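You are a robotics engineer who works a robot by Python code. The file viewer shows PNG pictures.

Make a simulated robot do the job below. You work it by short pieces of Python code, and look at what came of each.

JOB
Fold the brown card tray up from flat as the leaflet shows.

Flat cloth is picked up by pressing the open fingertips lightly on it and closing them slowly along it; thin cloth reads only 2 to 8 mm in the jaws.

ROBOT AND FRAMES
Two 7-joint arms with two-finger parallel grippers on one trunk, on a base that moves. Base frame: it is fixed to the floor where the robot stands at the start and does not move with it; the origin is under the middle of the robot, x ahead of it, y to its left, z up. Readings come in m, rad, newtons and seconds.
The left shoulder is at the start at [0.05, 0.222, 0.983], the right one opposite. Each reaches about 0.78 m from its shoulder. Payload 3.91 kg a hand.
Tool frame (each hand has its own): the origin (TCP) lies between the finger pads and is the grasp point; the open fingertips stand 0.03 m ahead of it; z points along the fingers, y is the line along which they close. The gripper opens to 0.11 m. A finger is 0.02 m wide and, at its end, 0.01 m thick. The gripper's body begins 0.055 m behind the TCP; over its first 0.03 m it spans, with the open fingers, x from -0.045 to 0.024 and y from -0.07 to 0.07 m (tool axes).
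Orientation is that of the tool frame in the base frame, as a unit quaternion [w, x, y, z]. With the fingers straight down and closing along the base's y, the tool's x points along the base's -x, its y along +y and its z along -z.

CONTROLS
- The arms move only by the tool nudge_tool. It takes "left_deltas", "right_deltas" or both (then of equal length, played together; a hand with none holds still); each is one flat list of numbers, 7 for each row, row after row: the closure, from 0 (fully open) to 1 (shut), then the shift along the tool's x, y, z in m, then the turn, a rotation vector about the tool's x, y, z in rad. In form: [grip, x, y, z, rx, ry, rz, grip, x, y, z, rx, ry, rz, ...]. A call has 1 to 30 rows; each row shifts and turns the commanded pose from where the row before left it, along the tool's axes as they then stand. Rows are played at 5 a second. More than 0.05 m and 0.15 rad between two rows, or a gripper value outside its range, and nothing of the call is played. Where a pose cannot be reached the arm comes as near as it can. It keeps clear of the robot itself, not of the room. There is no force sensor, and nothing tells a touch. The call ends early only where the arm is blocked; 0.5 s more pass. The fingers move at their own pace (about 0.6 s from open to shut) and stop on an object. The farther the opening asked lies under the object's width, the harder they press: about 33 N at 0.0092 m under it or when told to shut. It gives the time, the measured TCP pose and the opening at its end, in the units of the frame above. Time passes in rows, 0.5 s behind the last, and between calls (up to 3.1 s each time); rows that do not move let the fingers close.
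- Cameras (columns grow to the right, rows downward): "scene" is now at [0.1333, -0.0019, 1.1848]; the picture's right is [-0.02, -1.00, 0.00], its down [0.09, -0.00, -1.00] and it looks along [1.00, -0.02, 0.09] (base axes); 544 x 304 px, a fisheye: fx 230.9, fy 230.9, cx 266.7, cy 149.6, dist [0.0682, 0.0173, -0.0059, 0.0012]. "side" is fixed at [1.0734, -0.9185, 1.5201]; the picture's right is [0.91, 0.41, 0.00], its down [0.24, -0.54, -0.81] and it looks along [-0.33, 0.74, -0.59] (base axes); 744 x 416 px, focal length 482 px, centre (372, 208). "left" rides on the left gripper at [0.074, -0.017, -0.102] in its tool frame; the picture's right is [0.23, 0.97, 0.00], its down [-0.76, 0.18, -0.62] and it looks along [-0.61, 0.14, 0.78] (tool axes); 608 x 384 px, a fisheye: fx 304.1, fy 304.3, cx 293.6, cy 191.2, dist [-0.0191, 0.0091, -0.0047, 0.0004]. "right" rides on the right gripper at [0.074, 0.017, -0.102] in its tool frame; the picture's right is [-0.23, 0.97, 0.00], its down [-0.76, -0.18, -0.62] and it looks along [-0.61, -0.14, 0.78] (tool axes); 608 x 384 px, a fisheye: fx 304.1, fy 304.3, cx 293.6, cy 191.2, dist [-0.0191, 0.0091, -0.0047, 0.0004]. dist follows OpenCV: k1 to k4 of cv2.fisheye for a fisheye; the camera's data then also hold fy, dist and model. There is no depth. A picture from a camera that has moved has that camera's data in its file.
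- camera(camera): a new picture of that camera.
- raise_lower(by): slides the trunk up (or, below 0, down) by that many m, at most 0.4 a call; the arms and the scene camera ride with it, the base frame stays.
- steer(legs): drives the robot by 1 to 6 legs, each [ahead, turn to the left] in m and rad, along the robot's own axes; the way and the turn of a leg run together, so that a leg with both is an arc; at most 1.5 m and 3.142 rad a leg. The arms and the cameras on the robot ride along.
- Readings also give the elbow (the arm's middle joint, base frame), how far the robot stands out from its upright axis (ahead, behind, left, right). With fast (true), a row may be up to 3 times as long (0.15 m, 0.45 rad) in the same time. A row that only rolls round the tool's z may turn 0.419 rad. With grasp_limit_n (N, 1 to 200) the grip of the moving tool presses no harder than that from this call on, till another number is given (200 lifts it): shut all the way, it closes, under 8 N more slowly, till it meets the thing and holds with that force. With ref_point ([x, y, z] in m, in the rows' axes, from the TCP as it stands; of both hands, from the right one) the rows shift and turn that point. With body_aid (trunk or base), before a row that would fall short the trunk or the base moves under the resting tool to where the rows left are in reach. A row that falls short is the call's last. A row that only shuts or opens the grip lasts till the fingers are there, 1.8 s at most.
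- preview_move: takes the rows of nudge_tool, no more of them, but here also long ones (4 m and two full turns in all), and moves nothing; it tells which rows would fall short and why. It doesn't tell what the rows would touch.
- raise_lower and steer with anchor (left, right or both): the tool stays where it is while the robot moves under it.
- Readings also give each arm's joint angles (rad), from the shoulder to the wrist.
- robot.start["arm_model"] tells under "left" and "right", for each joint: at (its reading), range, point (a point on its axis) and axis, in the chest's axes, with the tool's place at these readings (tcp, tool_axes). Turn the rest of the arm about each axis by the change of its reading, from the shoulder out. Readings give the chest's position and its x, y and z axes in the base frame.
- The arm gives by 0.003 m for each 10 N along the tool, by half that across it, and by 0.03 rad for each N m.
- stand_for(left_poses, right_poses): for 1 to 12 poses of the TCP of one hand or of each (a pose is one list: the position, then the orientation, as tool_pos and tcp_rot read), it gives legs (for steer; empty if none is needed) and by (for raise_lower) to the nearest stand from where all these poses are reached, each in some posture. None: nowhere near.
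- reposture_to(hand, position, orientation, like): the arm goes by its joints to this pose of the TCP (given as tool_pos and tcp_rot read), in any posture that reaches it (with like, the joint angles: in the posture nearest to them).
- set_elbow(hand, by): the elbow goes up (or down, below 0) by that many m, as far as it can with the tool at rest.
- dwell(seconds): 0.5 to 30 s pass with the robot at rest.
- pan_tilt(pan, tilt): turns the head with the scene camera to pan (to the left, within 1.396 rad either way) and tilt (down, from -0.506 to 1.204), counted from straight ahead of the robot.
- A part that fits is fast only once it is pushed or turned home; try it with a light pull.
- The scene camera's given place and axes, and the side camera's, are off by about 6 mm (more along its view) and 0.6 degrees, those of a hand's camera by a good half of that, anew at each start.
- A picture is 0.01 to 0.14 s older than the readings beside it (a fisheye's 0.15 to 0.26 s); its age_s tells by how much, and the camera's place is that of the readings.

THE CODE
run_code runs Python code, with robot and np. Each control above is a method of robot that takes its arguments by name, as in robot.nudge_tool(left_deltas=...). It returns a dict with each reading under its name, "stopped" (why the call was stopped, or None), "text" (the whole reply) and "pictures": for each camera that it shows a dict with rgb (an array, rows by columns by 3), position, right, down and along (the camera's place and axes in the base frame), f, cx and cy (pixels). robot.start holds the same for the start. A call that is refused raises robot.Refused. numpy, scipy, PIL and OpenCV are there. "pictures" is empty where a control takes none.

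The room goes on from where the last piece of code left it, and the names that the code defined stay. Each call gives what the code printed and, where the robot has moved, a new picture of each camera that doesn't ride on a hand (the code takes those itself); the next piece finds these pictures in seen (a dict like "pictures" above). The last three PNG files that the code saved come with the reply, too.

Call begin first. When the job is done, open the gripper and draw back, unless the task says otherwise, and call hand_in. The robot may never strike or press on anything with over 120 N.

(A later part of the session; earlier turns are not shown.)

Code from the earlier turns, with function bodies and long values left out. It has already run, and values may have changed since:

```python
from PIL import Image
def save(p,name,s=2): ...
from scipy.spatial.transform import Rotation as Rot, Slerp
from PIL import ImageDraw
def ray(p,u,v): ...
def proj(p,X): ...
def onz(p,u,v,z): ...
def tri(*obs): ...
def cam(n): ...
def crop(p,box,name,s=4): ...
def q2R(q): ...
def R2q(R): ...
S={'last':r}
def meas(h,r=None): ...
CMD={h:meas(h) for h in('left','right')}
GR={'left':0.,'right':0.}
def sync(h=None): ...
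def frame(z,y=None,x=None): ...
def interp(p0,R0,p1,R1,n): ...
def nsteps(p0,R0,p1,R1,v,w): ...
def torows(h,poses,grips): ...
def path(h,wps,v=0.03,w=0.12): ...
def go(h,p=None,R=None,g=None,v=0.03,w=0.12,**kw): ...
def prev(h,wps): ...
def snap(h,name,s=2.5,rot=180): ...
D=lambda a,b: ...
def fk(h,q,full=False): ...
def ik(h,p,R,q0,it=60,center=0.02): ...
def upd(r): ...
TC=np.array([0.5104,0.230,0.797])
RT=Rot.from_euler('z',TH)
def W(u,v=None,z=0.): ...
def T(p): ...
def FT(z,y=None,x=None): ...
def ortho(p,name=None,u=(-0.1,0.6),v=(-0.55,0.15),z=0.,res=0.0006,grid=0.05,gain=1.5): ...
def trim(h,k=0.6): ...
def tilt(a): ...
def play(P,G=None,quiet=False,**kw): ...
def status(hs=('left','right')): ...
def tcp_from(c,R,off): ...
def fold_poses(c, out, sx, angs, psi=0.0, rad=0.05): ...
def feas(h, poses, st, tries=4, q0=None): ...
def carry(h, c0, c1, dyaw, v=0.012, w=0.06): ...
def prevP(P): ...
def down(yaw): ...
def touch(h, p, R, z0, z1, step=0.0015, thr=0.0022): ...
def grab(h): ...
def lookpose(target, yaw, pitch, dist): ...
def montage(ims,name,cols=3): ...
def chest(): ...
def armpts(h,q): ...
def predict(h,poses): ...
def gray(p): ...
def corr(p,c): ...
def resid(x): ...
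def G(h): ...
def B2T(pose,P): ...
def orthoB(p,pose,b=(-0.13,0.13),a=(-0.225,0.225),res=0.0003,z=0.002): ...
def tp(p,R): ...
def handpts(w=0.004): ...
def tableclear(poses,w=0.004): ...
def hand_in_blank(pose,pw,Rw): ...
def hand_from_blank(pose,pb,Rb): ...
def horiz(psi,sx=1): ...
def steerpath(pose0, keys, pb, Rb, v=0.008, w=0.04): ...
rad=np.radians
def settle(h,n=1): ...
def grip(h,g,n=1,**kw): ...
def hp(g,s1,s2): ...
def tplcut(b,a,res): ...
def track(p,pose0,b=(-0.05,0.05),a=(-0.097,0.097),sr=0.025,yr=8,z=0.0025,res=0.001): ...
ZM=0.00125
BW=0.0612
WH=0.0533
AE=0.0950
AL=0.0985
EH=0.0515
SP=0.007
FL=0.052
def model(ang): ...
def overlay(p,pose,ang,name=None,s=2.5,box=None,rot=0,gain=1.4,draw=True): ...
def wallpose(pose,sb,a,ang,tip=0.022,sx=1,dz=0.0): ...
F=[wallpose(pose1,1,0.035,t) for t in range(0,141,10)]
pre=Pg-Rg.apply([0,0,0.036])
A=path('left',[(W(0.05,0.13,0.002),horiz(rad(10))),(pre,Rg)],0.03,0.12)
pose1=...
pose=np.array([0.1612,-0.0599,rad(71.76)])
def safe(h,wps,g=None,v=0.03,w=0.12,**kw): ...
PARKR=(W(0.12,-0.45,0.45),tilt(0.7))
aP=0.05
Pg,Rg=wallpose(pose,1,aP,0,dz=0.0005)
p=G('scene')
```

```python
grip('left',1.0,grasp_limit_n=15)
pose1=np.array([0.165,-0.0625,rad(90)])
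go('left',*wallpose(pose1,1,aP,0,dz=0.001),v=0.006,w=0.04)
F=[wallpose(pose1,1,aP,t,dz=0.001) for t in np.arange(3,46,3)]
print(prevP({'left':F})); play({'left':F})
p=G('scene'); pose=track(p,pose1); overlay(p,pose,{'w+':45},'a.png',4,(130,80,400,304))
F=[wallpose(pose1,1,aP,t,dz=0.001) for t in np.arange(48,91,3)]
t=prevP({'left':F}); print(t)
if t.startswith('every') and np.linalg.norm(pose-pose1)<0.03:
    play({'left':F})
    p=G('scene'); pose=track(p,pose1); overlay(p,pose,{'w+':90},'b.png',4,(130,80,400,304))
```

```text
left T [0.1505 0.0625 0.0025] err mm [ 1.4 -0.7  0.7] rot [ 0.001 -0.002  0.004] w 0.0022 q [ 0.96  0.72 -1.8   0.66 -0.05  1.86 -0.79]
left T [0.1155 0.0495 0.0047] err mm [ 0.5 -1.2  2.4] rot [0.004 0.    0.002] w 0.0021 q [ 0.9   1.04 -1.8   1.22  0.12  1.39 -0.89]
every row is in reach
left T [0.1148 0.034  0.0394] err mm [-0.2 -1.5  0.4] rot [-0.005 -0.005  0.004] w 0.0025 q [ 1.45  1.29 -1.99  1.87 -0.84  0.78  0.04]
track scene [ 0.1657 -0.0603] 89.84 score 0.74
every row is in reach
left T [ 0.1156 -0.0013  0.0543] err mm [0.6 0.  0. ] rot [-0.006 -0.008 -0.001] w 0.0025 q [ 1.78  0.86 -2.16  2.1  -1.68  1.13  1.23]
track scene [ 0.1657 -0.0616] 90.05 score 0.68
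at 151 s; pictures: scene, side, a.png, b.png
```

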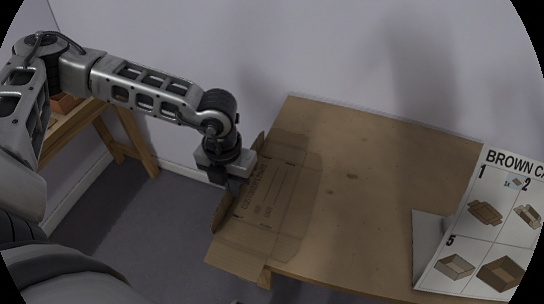

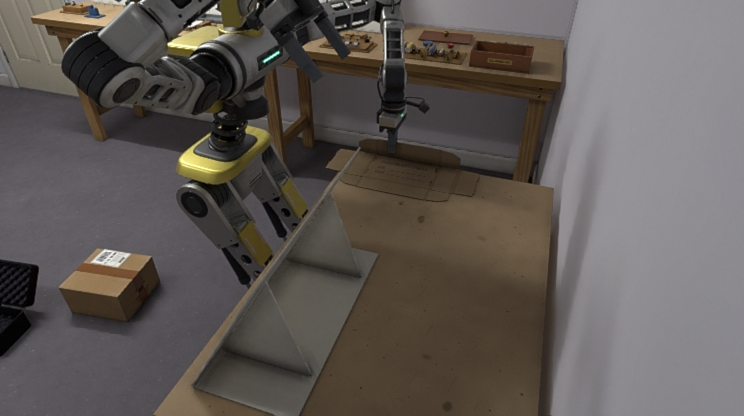

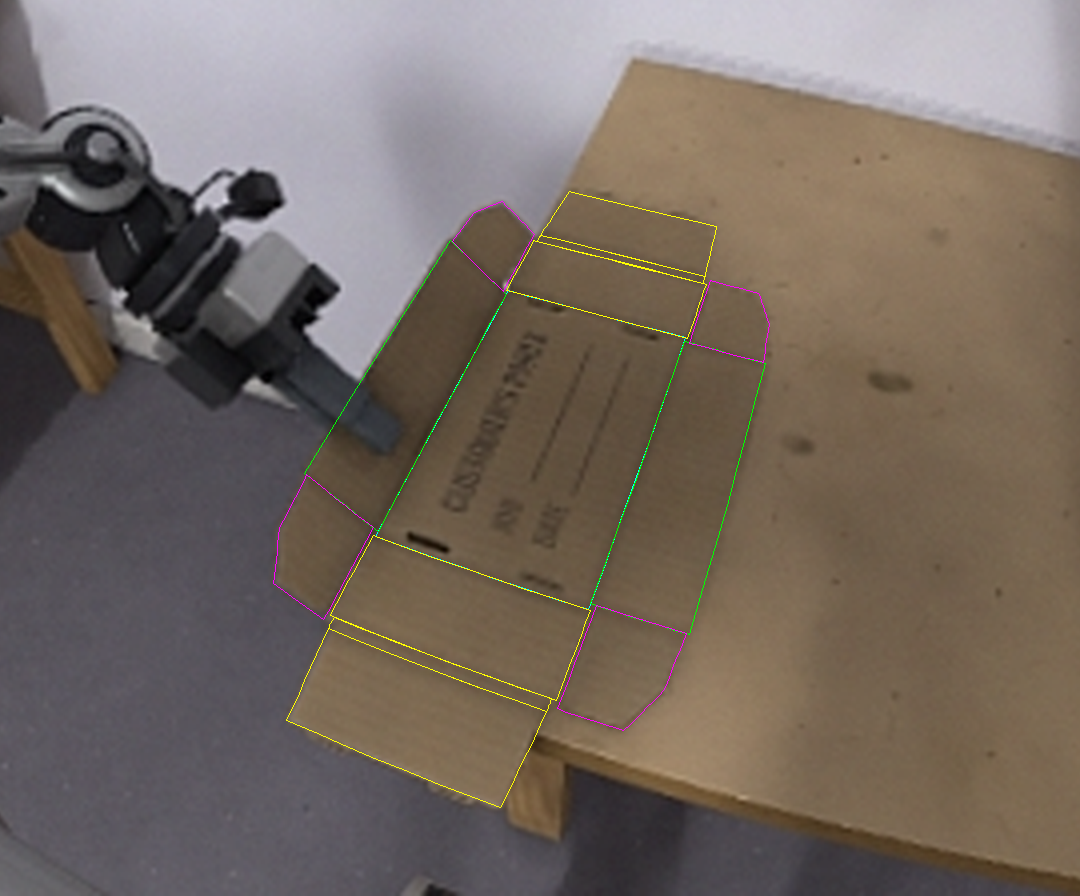

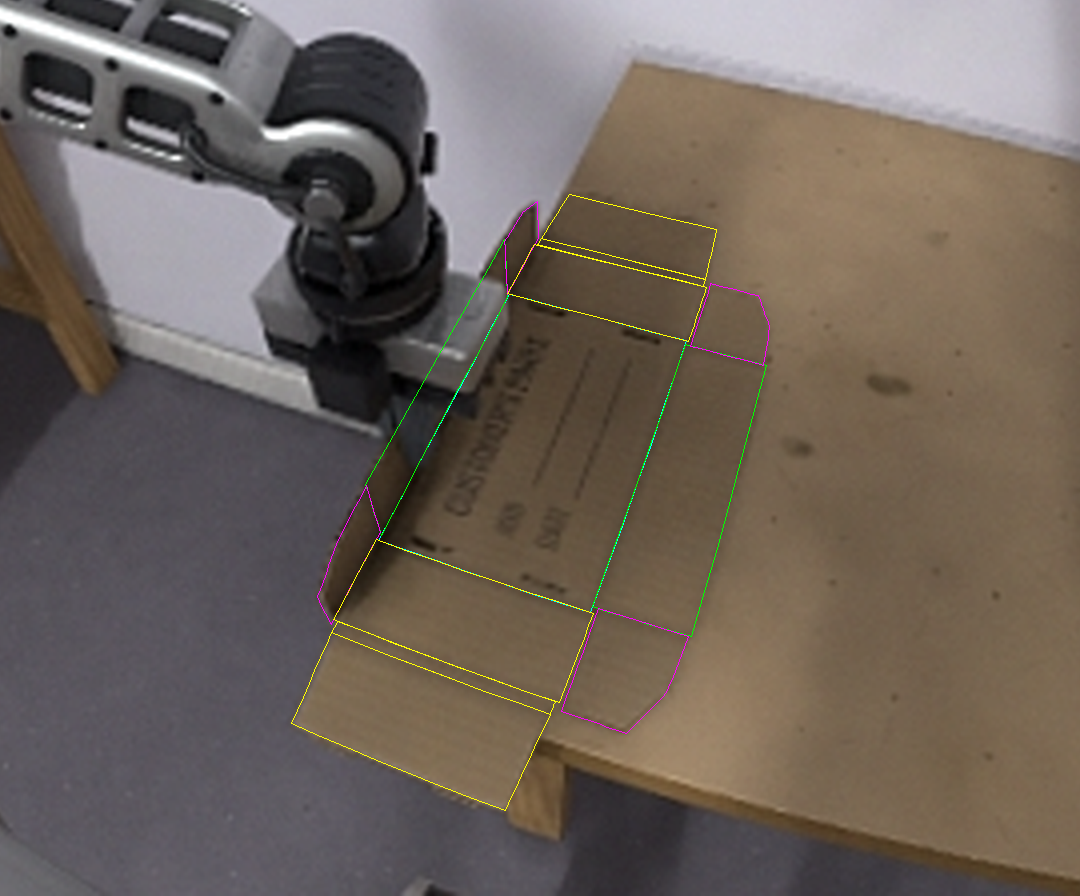

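```python
pose1=np.array([0.165,-0.0825,rad(90)])
go('left',*wallpose(pose1,1,aP,90,dz=0.001),v=0.006)
a0=G('left')
grip('left',0.3,3)
a1=G('left'); robot.dwell(seconds=5); a2=G('left')
pose=track(G('side'),pose1)
montage([overlay(a0,pose,{'w+':90},s=1.5),overlay(a1,pose,{'w+':90},s=1.5),overlay(a2,pose,{'w+':70},s=1.5),overlay(G('scene'),pose,{'w+':70},s=3,box=(100,100,400,292))],'a.png',2)
```

```text
left T [ 0.1159 -0.0227  0.0536] err mm [ 0.9 -1.4 -0.7] rot [ 0.    -0.008  0.003] w 0.0025 q [ 1.76  0.79 -2.13  2.1  -1.68  1.13  1.3 ]
left T [ 0.1156 -0.0229  0.0537] err mm [ 0.6 -1.6 -0.6] rot [ 0.002 -0.006 -0.001] w 0.0771 q [ 1.76  0.78 -2.13  2.1  -1.68  1.14  1.3 ]
track side [ 0.1643 -0.0946] 91.34 score 0.57
at 159 s; pictures: scene, side, a.png
```

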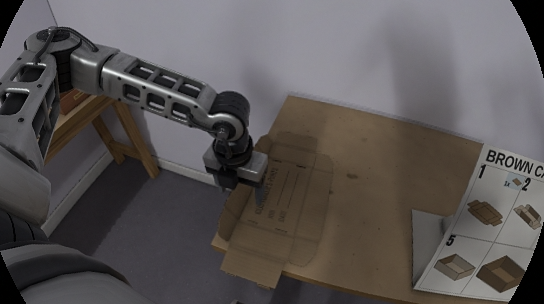

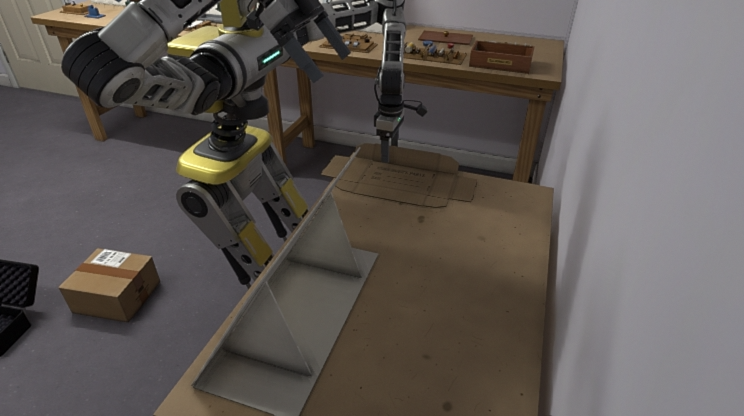

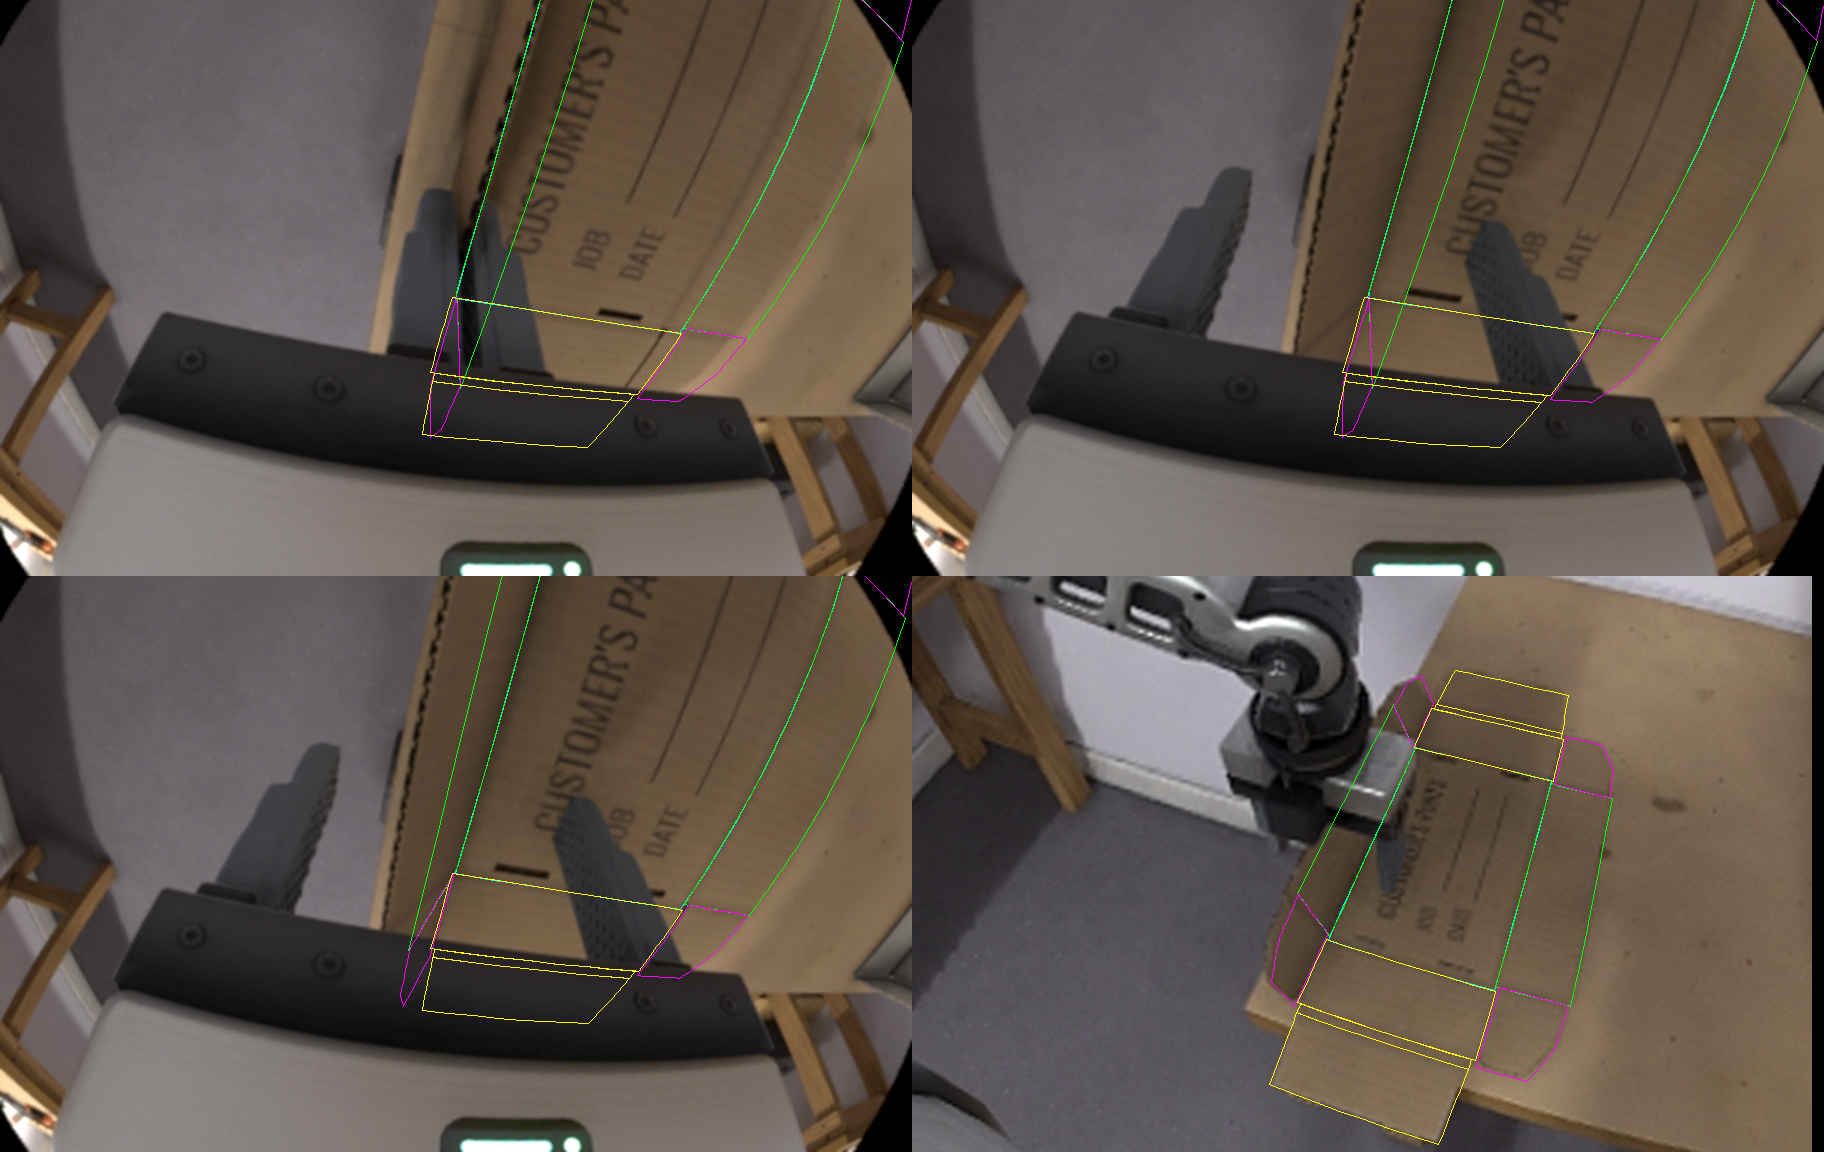

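```python
def fan(p,pose,ang,key,vals,name=None,s=2.5,box=None,gain=1.5,edge=None):
    I=overlay(p,pose,ang,s=s,gain=gain,draw=False);d=ImageDraw.Draw(I)
    for v in vals:
        a=dict(ang);a[key]=v;P=model(a)[key];i,j=edge or (1,2)
        Q=np.linspace(P[i],P[j],25);uv=(proj(p,TC+RT.apply(B2T(pose,Q)))+0.5)*s
        for x,y in uv: d.ellipse([x-1,y-1,x+1,y+1],fill=(0,255,0) if v%10==0 else (255,255,0))
        ok=[k for k in range(25) if 20<uv[k,0]<I.width-20 and 20<uv[k,1]<I.height-20]
        if ok and v%10==0: k=ok[len(ok)//2]; d.text(tuple(uv[k]+[2,2]),str(v),fill=(255,0,0))
    if box: I=I.crop([int(x*s) for x in box])
    if name: I.save(name)
    return I
pose=track(a2,pose)
montage([fan(a,pose,{},'w+',range(45,71,5),s=4,box=(230,0,380,240)) for a in(a1,a2)],'a.png',2)
```

```text
track left [ 0.1656 -0.0935] 91.96 score 0.6
at 159 s; pictures: a.png
```

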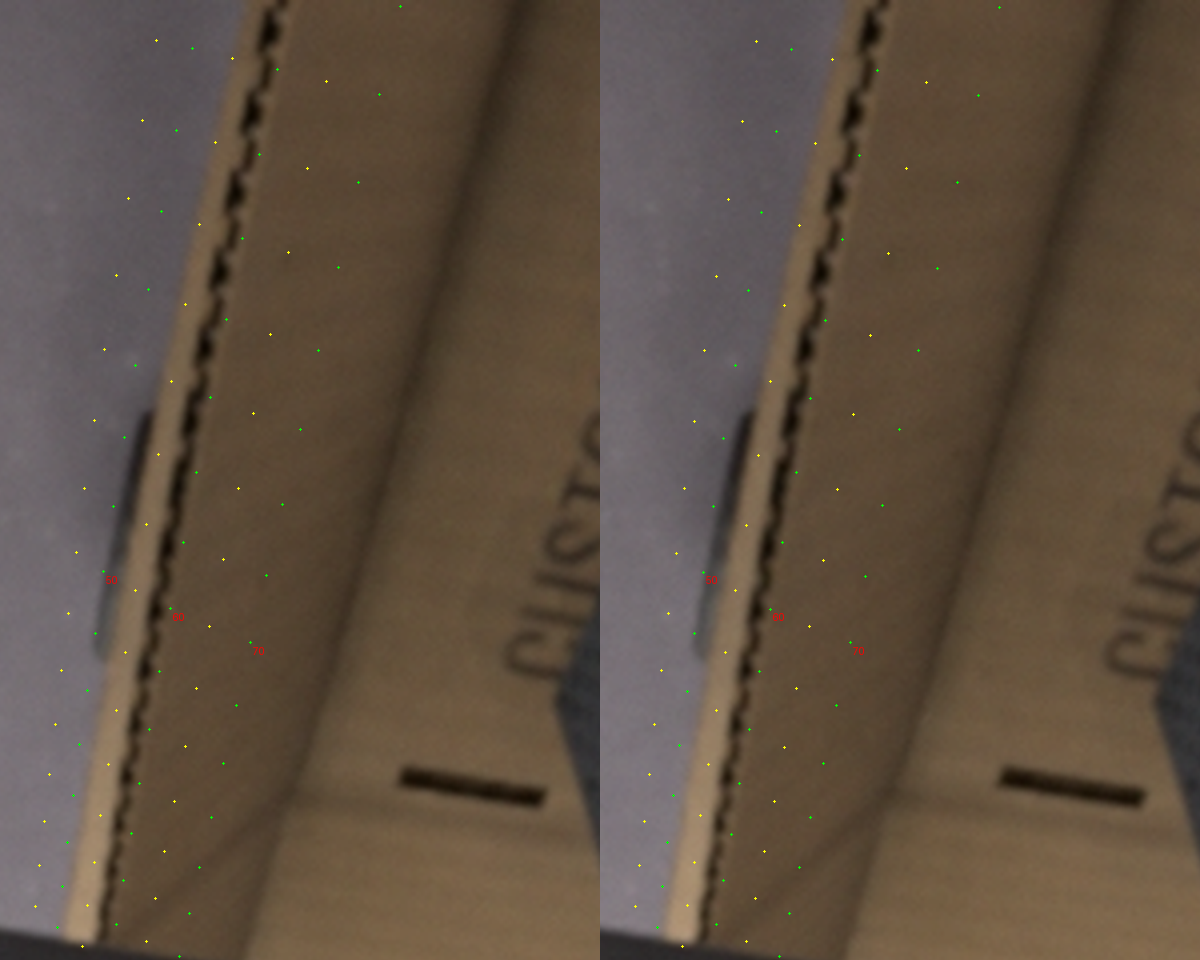

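```python
def arc(pose,sb,a,t0,t1,step=3,**k):
    n=max(1,int(np.ceil(abs(t1-t0)/step)));return [wallpose(pose,sb,a,t,**k) for t in np.linspace(t0,t1,n+1)[1:]]
A=path('left',[wallpose(pose,1,aP,58.5,dz=0.0005)],0.005,0.05); play({'left':A},{'left':list(np.linspace(0.3,0.75,len(A)))})
settle('left'); grip('left',1.0,grasp_limit_n=15)
F=arc(pose,1,aP,58.5,115,dz=0.001); t=prevP({'left':F}); print(t,tableclear(F))
play({'left':F}); b0=G('left')
play({'left':arc(pose,1,aP,115,85,dz=0.001)})
grip('left',0.7,3); b1=G('left')
pose=track(b1,pose)
montage([fan(b0,pose,{},'w+',range(100,131,5),s=4,box=(260,0,420,240)),fan(b1,pose,{},'w+',range(70,101,5),s=4,box=(260,0,420,240))],'a.png',2)
```

```text
left T [ 0.1125 -0.0066  0.0451] err mm [-0.   0.3 -1. ] rot [ 0.    -0.003 -0.004] w 0.0272 q [ 1.56  1.17 -2.04  2.05 -1.35  0.74  0.69]
left T [ 0.113  -0.0065  0.0475] err mm [0.4 0.4 1.4] rot [ 0.    -0.005  0.005] w 0.0024 q [ 1.57  1.17 -2.04  2.06 -1.36  0.74  0.7 ]
every row is in reach 0.0158
left T [ 0.1145 -0.0576  0.0488] err mm [ 0.3 -1.6 -0.6] rot [-0.002 -0.006  0.   ] w 0.0024 q [ 1.75  0.33 -2.17  1.92 -1.59  1.44  1.57]
left T [ 0.113 -0.032  0.054] err mm [-0.3 -2.5 -0.1] rot [ 0.001 -0.005 -0.001] w 0.0022 q [ 1.76  0.82 -2.13  2.11 -1.66  1.06  1.3 ]
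left T [ 0.1138 -0.0289  0.0535] err mm [ 0.4  0.6 -0.6] rot [ 0.001 -0.005 -0.001] w 0.0336 q [ 1.76  0.83 -2.13  2.11 -1.66  1.06  1.3 ]
track left [ 0.1647 -0.095 ] 92.36 score 0.69
at 171 s; pictures: scene, side, a.png
```

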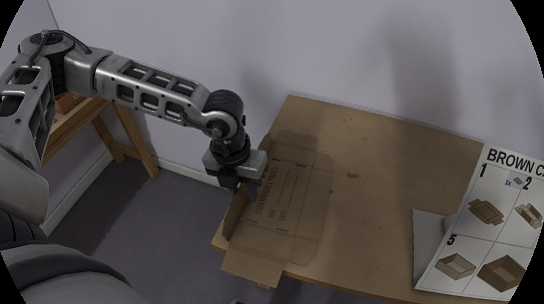

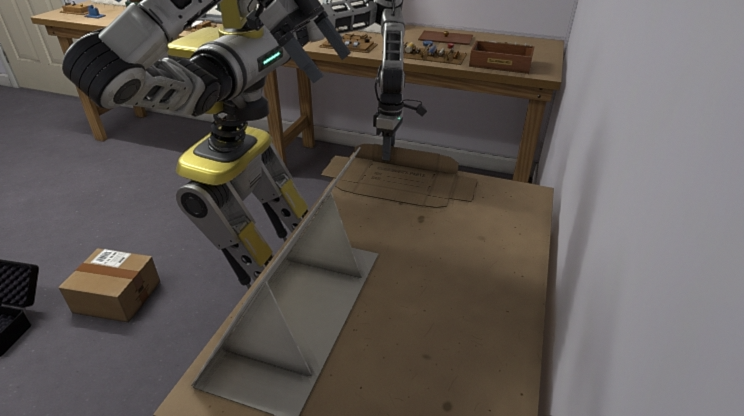

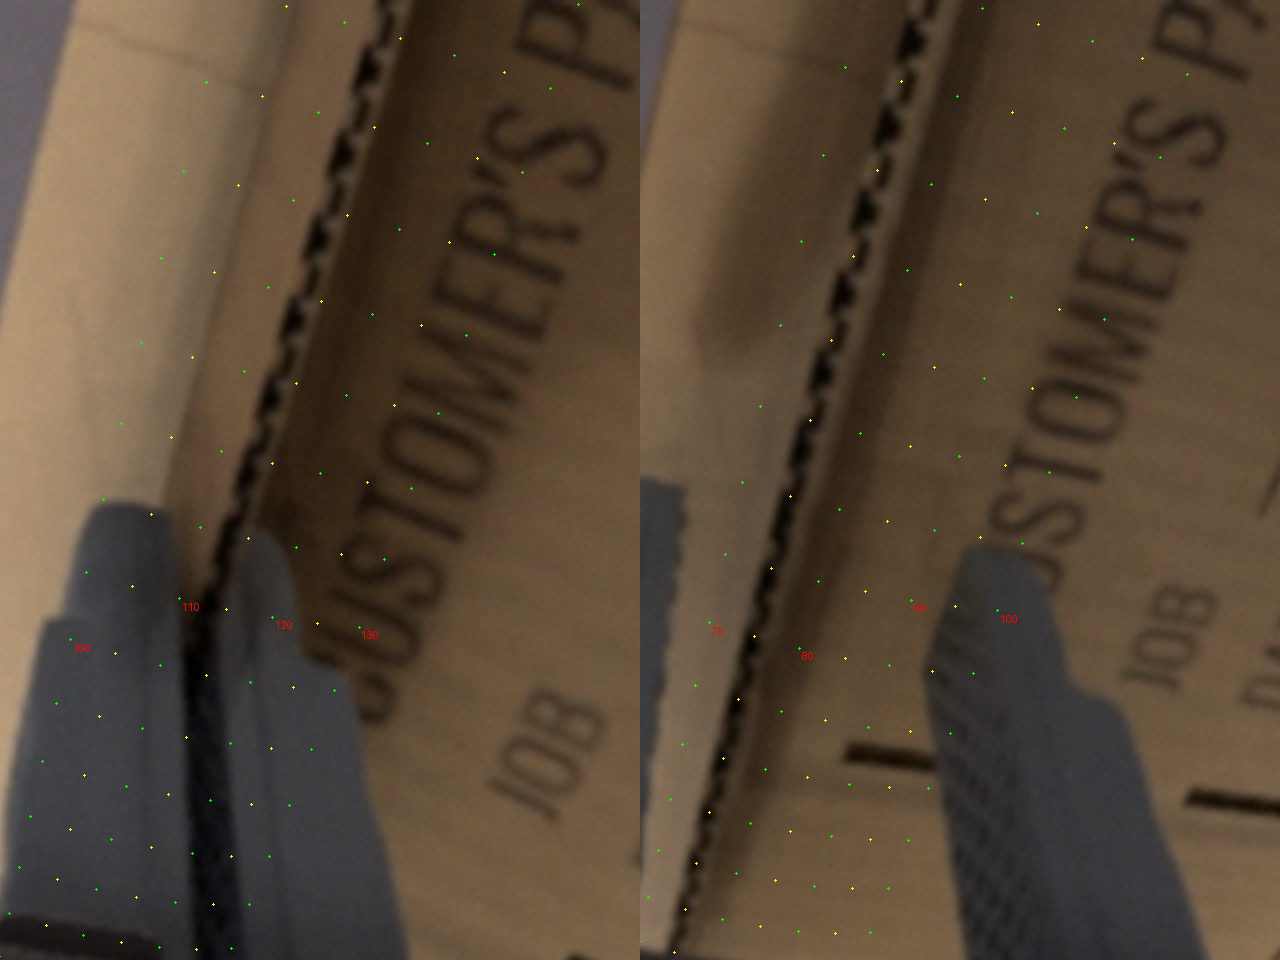

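```python
go('left',*wallpose(pose,1,aP,75,dz=0.0005,tip=0.027),v=0.005,w=0.05)
settle('left'); grip('left',1.0,grasp_limit_n=15)
F=arc(pose,1,aP,75,135,dz=0.001,tip=0.027); t=prevP({'left':F}); print(t,tableclear(F),predict('left',F))
if t.startswith('every'):
    play({'left':F}); b0=G('left'); s0=G('scene')
    play({'left':arc(pose,1,aP,135,88,dz=0.001,tip=0.027)})
    grip('left',0.7,3); b1=G('left')
    pose=track(b1,pose)
    montage([overlay(s0,pose,{'w+':135},s=3,box=(150,0,400,304)),fan(b1,pose,{},'w+',range(70,101,5),s=4,box=(260,0,420,228))],'a.png',2)
```

```text
left T [ 0.112  -0.0215  0.0557] err mm [ 0.4 -0.3 -1.1] rot [ 0.001 -0.005  0.006] w 0.0336 q [ 1.73  0.98 -2.1   2.13 -1.6   0.94  1.14]
left T [ 0.112  -0.0219  0.0568] err mm [ 0.3 -0.7 -0. ] rot [-0.004  0.002  0.001] w 0.0025 q [ 1.72  0.98 -2.1   2.13 -1.59  0.94  1.13]
every row is in reach 0.0129 {'leaf': np.float64(0.205), 'table': np.float64(0.177), 'err': np.float64(0.0001), 'margin': np.float64(0.28), 'q': array([ 1.65,  0.06, -2.2 ,  1.67, -1.51,  1.73,  1.61])}
left T [ 0.1135 -0.0784  0.0426] err mm [-0.4 -2.2  0. ] rot [-0.004  0.002  0.   ] w 0.0023 q [ 1.69  0.03 -2.23  1.68 -1.47  1.69  1.61]
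left T [ 0.1132 -0.0354  0.0588] err mm [ 1.  -1.5 -0.4] rot [-0.001  0.    -0.   ] w 0.0023 q [ 1.78  0.78 -2.12  2.11 -1.64  1.12  1.35]
left T [ 0.1131 -0.0354  0.0588] err mm [ 0.9 -1.5 -0.4] rot [-0.001  0.002 -0.   ] w 0.0333 q [ 1.78  0.78 -2.12  2.11 -1.64  1.12  1.35]
track left [ 0.1663 -0.0951] 92.49 score 0.66
at 184 s; pictures: scene, side, a.png
```

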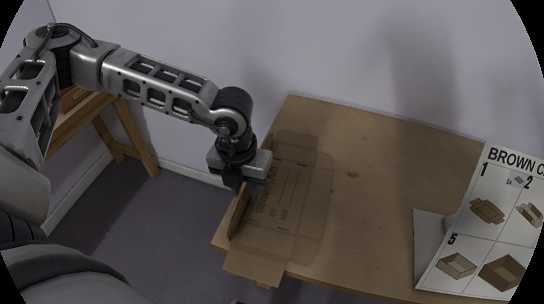

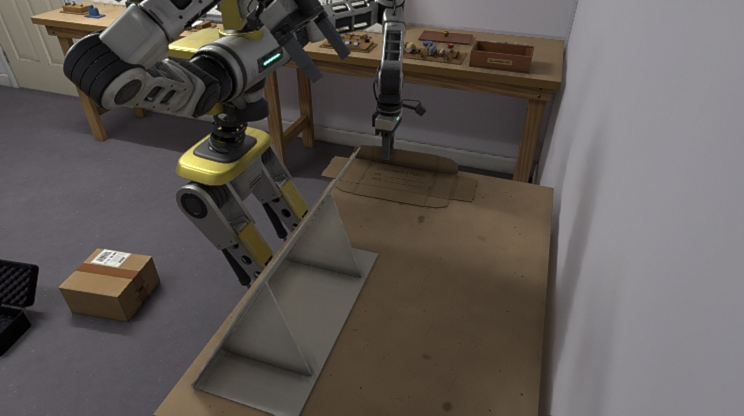

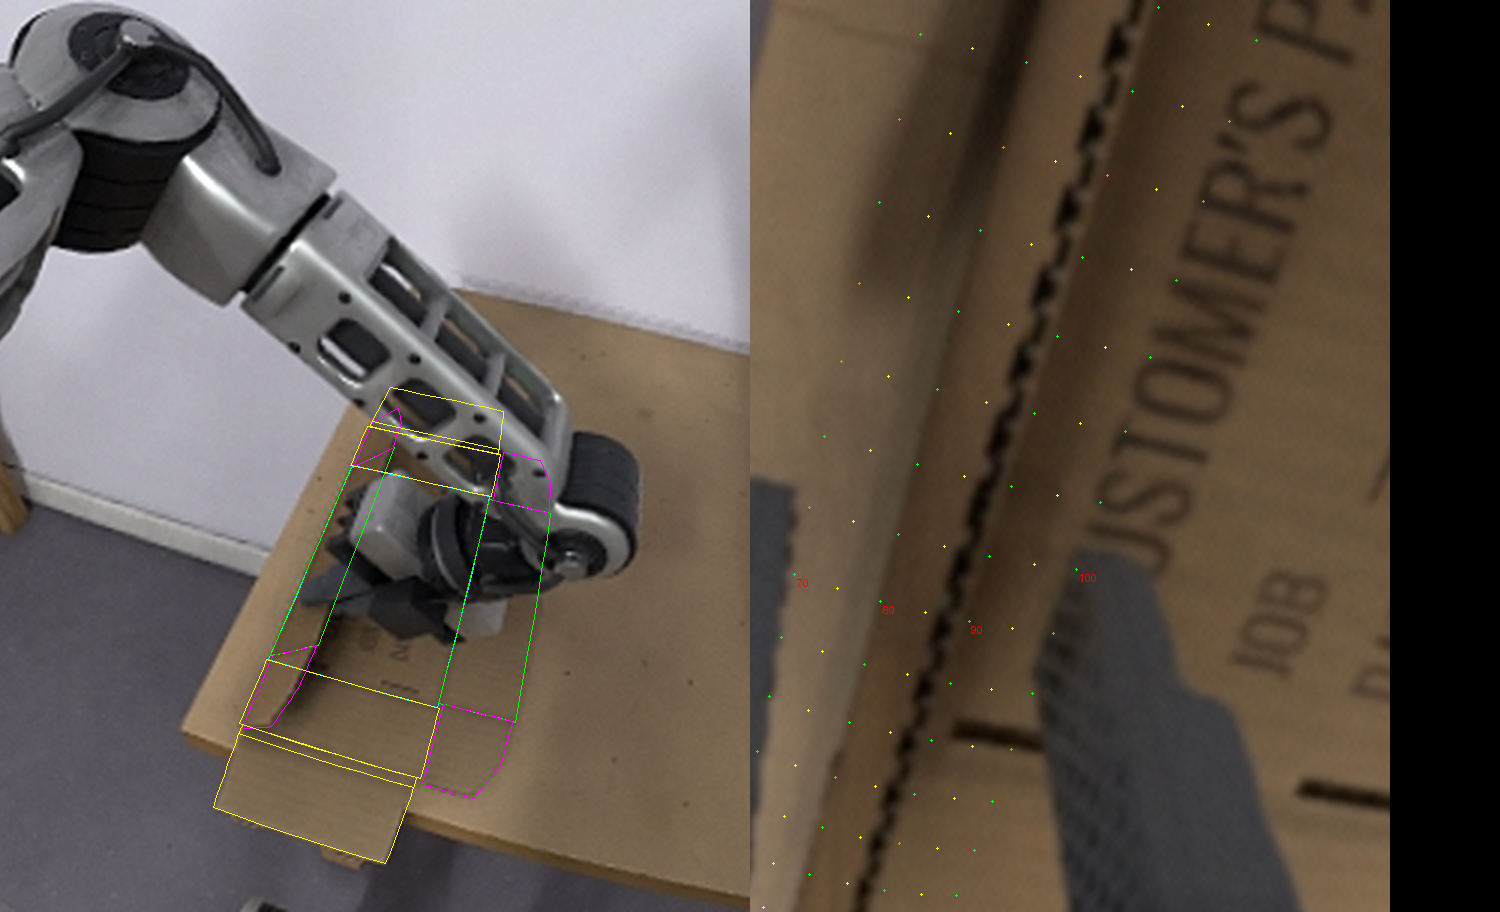

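```python
def posepath(p0,keys,v=0.01,w=0.06):
    cur=np.array(p0,float);out=[]
    for k in keys:
        k=np.array(k,float);n=max(1,int(np.ceil(max(np.linalg.norm(k[:2]-cur[:2])/v,abs(k[2]-cur[2])/w))))
        out+=[cur+(k-cur)*i/n for i in range(1,n+1)];cur=k
    return out
def prevlong(h,L):
    k=int(np.ceil(len(L)/29));return prevP({h:L[k-1::k]+[L[-1]]})
go('left',*wallpose(pose,1,aP,88,dz=0.0005,tip=0.024),v=0.005,w=0.05)
settle('left'); grip('left',1.0,grasp_limit_n=20)
pose1=np.array([0.165,-0.0625,rad(-90)])
PS=posepath(pose,[(0.235,-0.15,rad(80)),(0.24,-0.18,rad(30)),(0.24,-0.18,rad(-30)),(0.235,-0.15,rad(-80)),pose1])
L=[wallpose(ps,1,aP,88,dz=0.0015,tip=0.024) for ps in PS]
t=prevlong('left',L);print(len(L),t,predict('left',L))
if t.startswith('every'):
    play({'left':L}); pose=track(G('left'),pose1); p=G('scene'); overlay(p,track(p,pose1),{'w+':88},'a.png',4,(130,80,400,304))
```

```text
left T [ 0.1142 -0.0353  0.055 ] err mm [ 0.6 -1.  -0.7] rot [-0.001  0.002 -0.002] w 0.0333 q [ 1.77  0.77 -2.12  2.1  -1.65  1.11  1.34]
left T [ 0.1147 -0.0346  0.0557] err mm [ 1.1 -0.4 -0. ] rot [-0.001  0.     0.002] w 0.0022 q [ 1.77  0.77 -2.12  2.1  -1.65  1.11  1.35]
69 every row is in reach {'leaf': np.float64(0.241), 'table': np.float64(0.247), 'err': np.float64(0.0001), 'margin': np.float64(0.34), 'q': array([ 1.5 ,  0.39, -1.76,  1.54, -1.64,  1.39, -1.97])}
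left T [ 0.2159 -0.1249  0.0564] err mm [ 0.9  0.7 -0.3] rot [ 0.003 -0.001  0.003] w 0.0025 q [ 1.62  0.35 -1.92  1.54 -1.52  1.27 -1.97]
track left [ 0.1642 -0.0626] -89.34 score 0.65
track scene [ 0.1672 -0.0629] -89.63 score 0.66
at 202 s; pictures: scene, side, a.png
```

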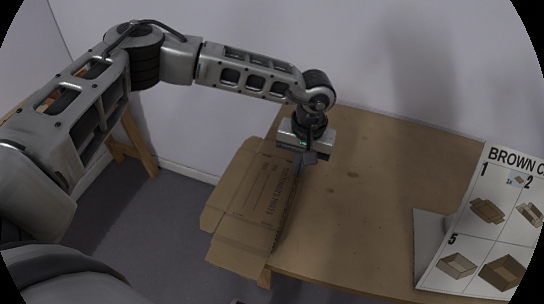

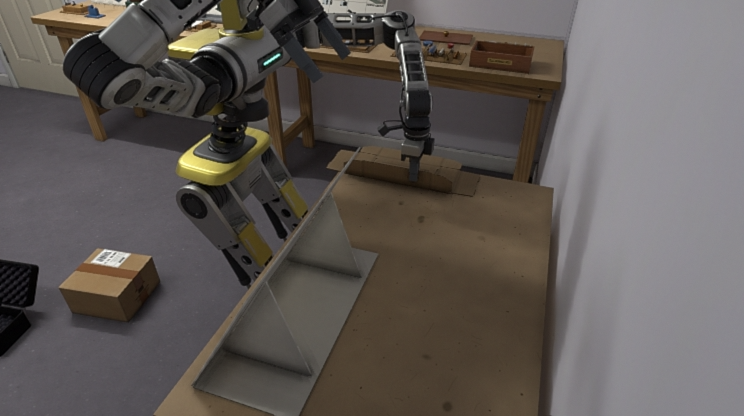

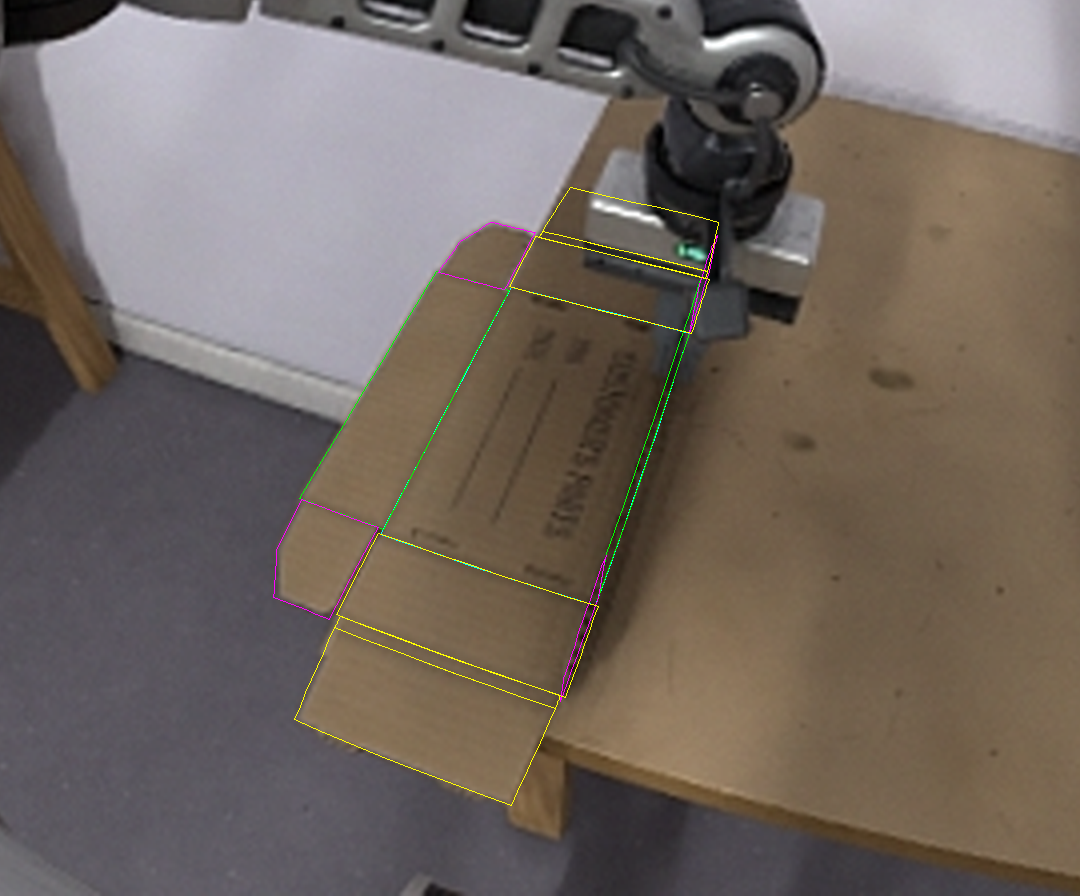

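```python
grip('left',0.72,2)
go('left',CMD['left'][0]+[0,0,0.06],v=0.02); trim('left')
aP=-0.05
Pg,Rg=wallpose(pose,-1,aP,0,dz=0.0005,tip=0.025); pre=Pg-Rg.apply([0,0,0.042])
print(T(Pg),Rg.as_matrix().round(2))
wps=[(W(0.16,0.03,0.15),down(rad(10))),(W(0.13,0.09,0.13),down(rad(110))),(W(0.12,0.11,0.09),RT*Rot.from_euler('x',-0.8)*RT.inv()*down(rad(170))),(pre+[0,0,0.04],Rg),(pre,Rg)]
A=path('left',wps,0.03,0.12); print(len(A),tableclear(A,0.03),predict('left',A),prevlong('left',A))
```

```text
left T [ 0.2165 -0.1271  0.0575] err mm [ 1.5 -1.5  0.8] rot [ 0.003 -0.003  0.003] w 0.0306 q [ 1.62  0.36 -1.92  1.54 -1.52  1.27 -1.97]
left T [ 0.2155 -0.1279  0.1148] err mm [ 0.5 -2.3 -1.9] rot [ 0.003 -0.003  0.003] w 0.0306 q [ 1.72  0.38 -1.86  1.58 -1.45  1.37 -1.97]
[0.1128 0.053  0.0018] [[ 1.    0.    0.09]
 [ 0.09  0.   -1.  ]
 [ 0.    1.    0.  ]]
41 0.0684 {'leaf': np.float64(0.312), 'table': np.float64(0.285), 'err': np.float64(0.0), 'margin': np.float64(0.44), 'q': array([ 0.72,  1.07, -1.53,  1.1 , -0.01,  1.53, -0.81])} every row is in reach
at 203 s; pictures: scene, side
```

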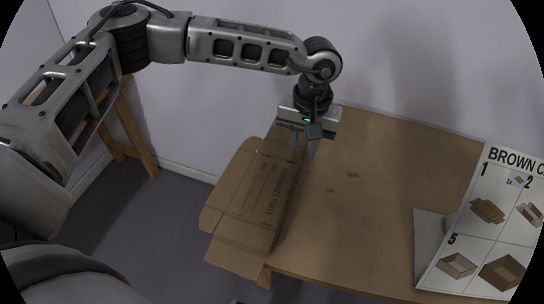

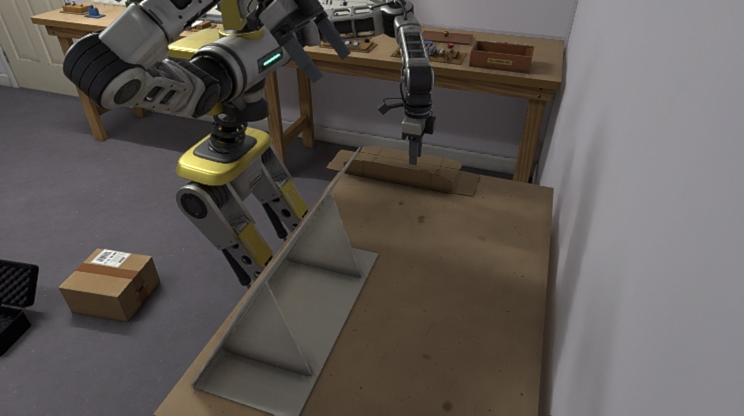

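```python
ok=play({'left':A})
if ok:
    settle('left'); pose=track(G('scene'),pose) *0+pose
    go('left',Pg,Rg,v=0.01); grip('left',1.0,grasp_limit_n=30)
    F=arc(pose,-1,aP,0,90,dz=0.001,tip=0.025); t=prevP({'left':F}); print(t)
    if t.startswith('every') and S['last']['left_gripper_width']>0.001:
        play({'left':F})
        pose1=np.array([0.165,-0.085,rad(-90)])
        go('left',*wallpose(pose1,-1,aP,90,dz=0.001,tip=0.025),v=0.006)
        play({'left':arc(pose1,-1,aP,90,115,dz=0.001,tip=0.025)}); s0=G('scene')
        play({'left':arc(pose1,-1,aP,115,75,dz=0.001,tip=0.025)})
        grip('left',0.7,3); b1=G('left'); pose=track(b1,pose1)
        montage([overlay(s0,pose,{'w+':88,'w-':115},s=3,box=(150,0,400,304)),fan(b1,pose,{},'w-',range(60,91,5),s=4,box=(260,0,420,228))],'a.png',2)
```

```text
left T [0.1109 0.0944 0.002 ] err mm [-1.4 -0.6  0.2] rot [-0.001 -0.004  0.003] w 0.0306 q [ 1.01  1.04 -2.03  1.11  0.24  1.54 -0.96]
track scene [ 0.1662 -0.0614] -89.67 score 0.69
left T [0.114  0.0537 0.0027] err mm [1.2 0.7 0.9] rot [-0.005  0.005  0.002] w 0.0306 q [ 1.02  1.03 -2.    1.24  0.23  1.41 -0.96]
left T [0.114  0.0536 0.0025] err mm [1.2 0.6 0.7] rot [-0.002  0.006 -0.001] w 0.0022 q [ 1.02  1.03 -2.    1.24  0.23  1.4  -0.96]
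every row is in reach
left T [ 0.1131 -0.0018  0.0585] err mm [-0.3  0.2  1.2] rot [-0.002 -0.006  0.002] w 0.002 q [ 1.77  0.87 -2.13  2.12 -1.68  1.15  1.25]
left T [ 0.114  -0.025   0.0582] err mm [-1.  -1.2  0.9] rot [-0.002 -0.     0.009] w 0.002 q [ 1.75  0.79 -2.1   2.1  -1.66  1.16  1.3 ]
left T [ 0.1147 -0.047   0.0518] err mm [-0.3  0.1 -0.3] rot [-0.008 -0.006 -0.002] w 0.002 q [ 1.77  0.37 -2.17  1.96 -1.61  1.44  1.53]
left T [ 0.1165 -0.0101  0.0558] err mm [ 1.5 -0.5  0.4] rot [ 0.001 -0.003 -0.002] w 0.002 q [ 1.73  1.01 -2.1   2.1  -1.56  0.96  1.02]
left T [ 0.1156 -0.012   0.0549] err mm [ 0.6 -2.5 -0.5] rot [-0.001  0.003 -0.001] w 0.0329 q [ 1.73  1.   -2.1   2.1  -1.55  0.96  1.02]
track left [ 0.1677 -0.0877] -90.07 score 0.56
at 230 s; pictures: scene, side, a.png
```

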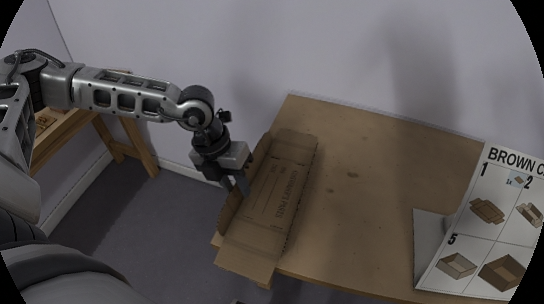

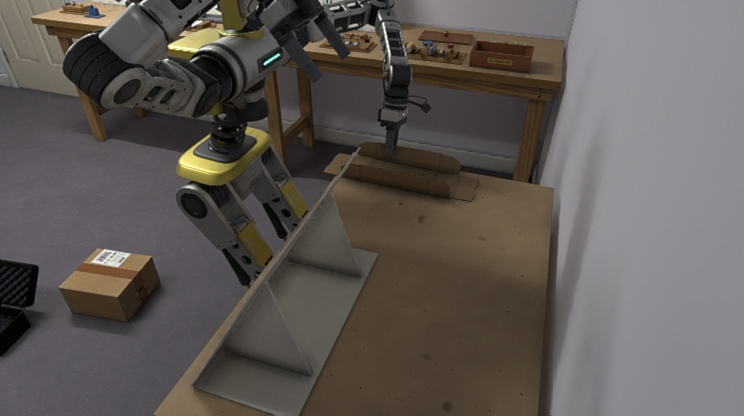

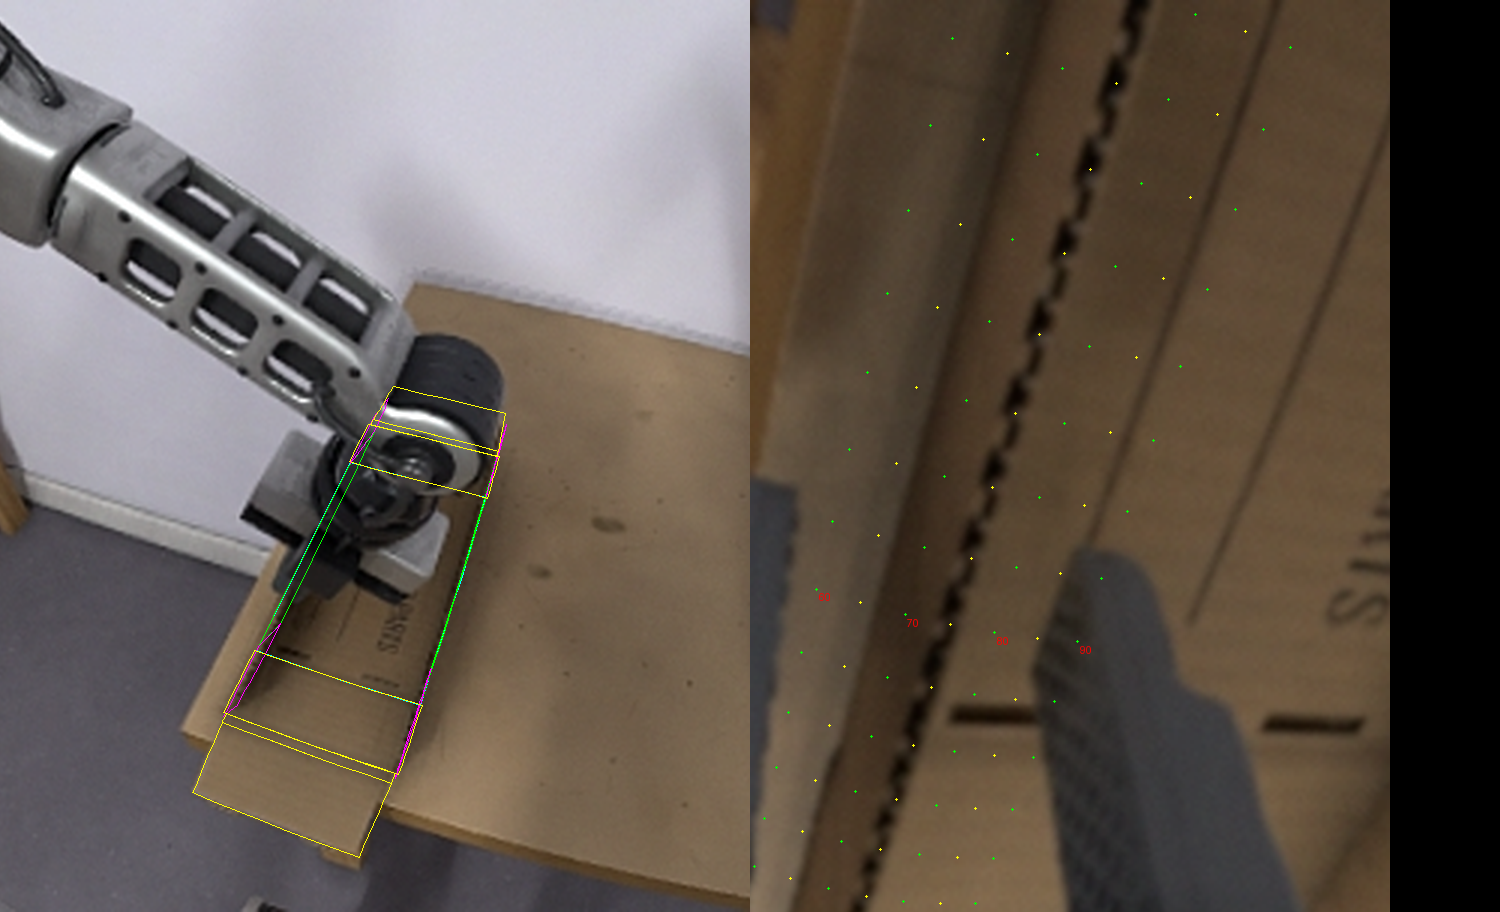

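```python
TP=0.0425
go('left',*wallpose(pose,-1,aP,74.5,dz=0.0,tip=TP),v=0.005,w=0.05)
settle('left',2); grip('left',1.0,grasp_limit_n=40)
F=arc(pose,-1,aP,74.5,125,dz=0.001,tip=TP); t=prevP({'left':F+arc(pose,-1,aP,125,135,dz=0.001,tip=TP)}); print(t)
if t.startswith('every'):
    play({'left':F}); b0=G('left'); s0=G('scene')
    montage([overlay(s0,pose,{'w+':88,'w-':125},s=3,box=(150,50,400,304)),overlay(b0,pose,{'w+':88,'w-':125},s=2,box=(200,0,608,384))],'a.png',2)
```

```text
left T [ 0.1193 -0.0083  0.0713] err mm [ 1.5 -1.2  0.2] rot [0.007 0.001 0.001] w 0.0329 q [ 1.76  1.02 -2.08  2.11 -1.51  1.    1.  ]
left T [ 0.1168 -0.0071  0.0698] err mm [-1.  -0.  -1.3] rot [-0.005  0.005 -0.002] w 0.0018 q [ 1.76  1.03 -2.08  2.11 -1.5   1.    0.99]
every row is in reach
left T [ 0.1193 -0.0686  0.0631] err mm [ 1.6 -0.6  1.5] rot [-0.006  0.005  0.002] w 0.0019 q [ 1.76  0.19 -2.17  1.82 -1.51  1.59  1.56]
at 237 s; pictures: scene, side, a.png
```

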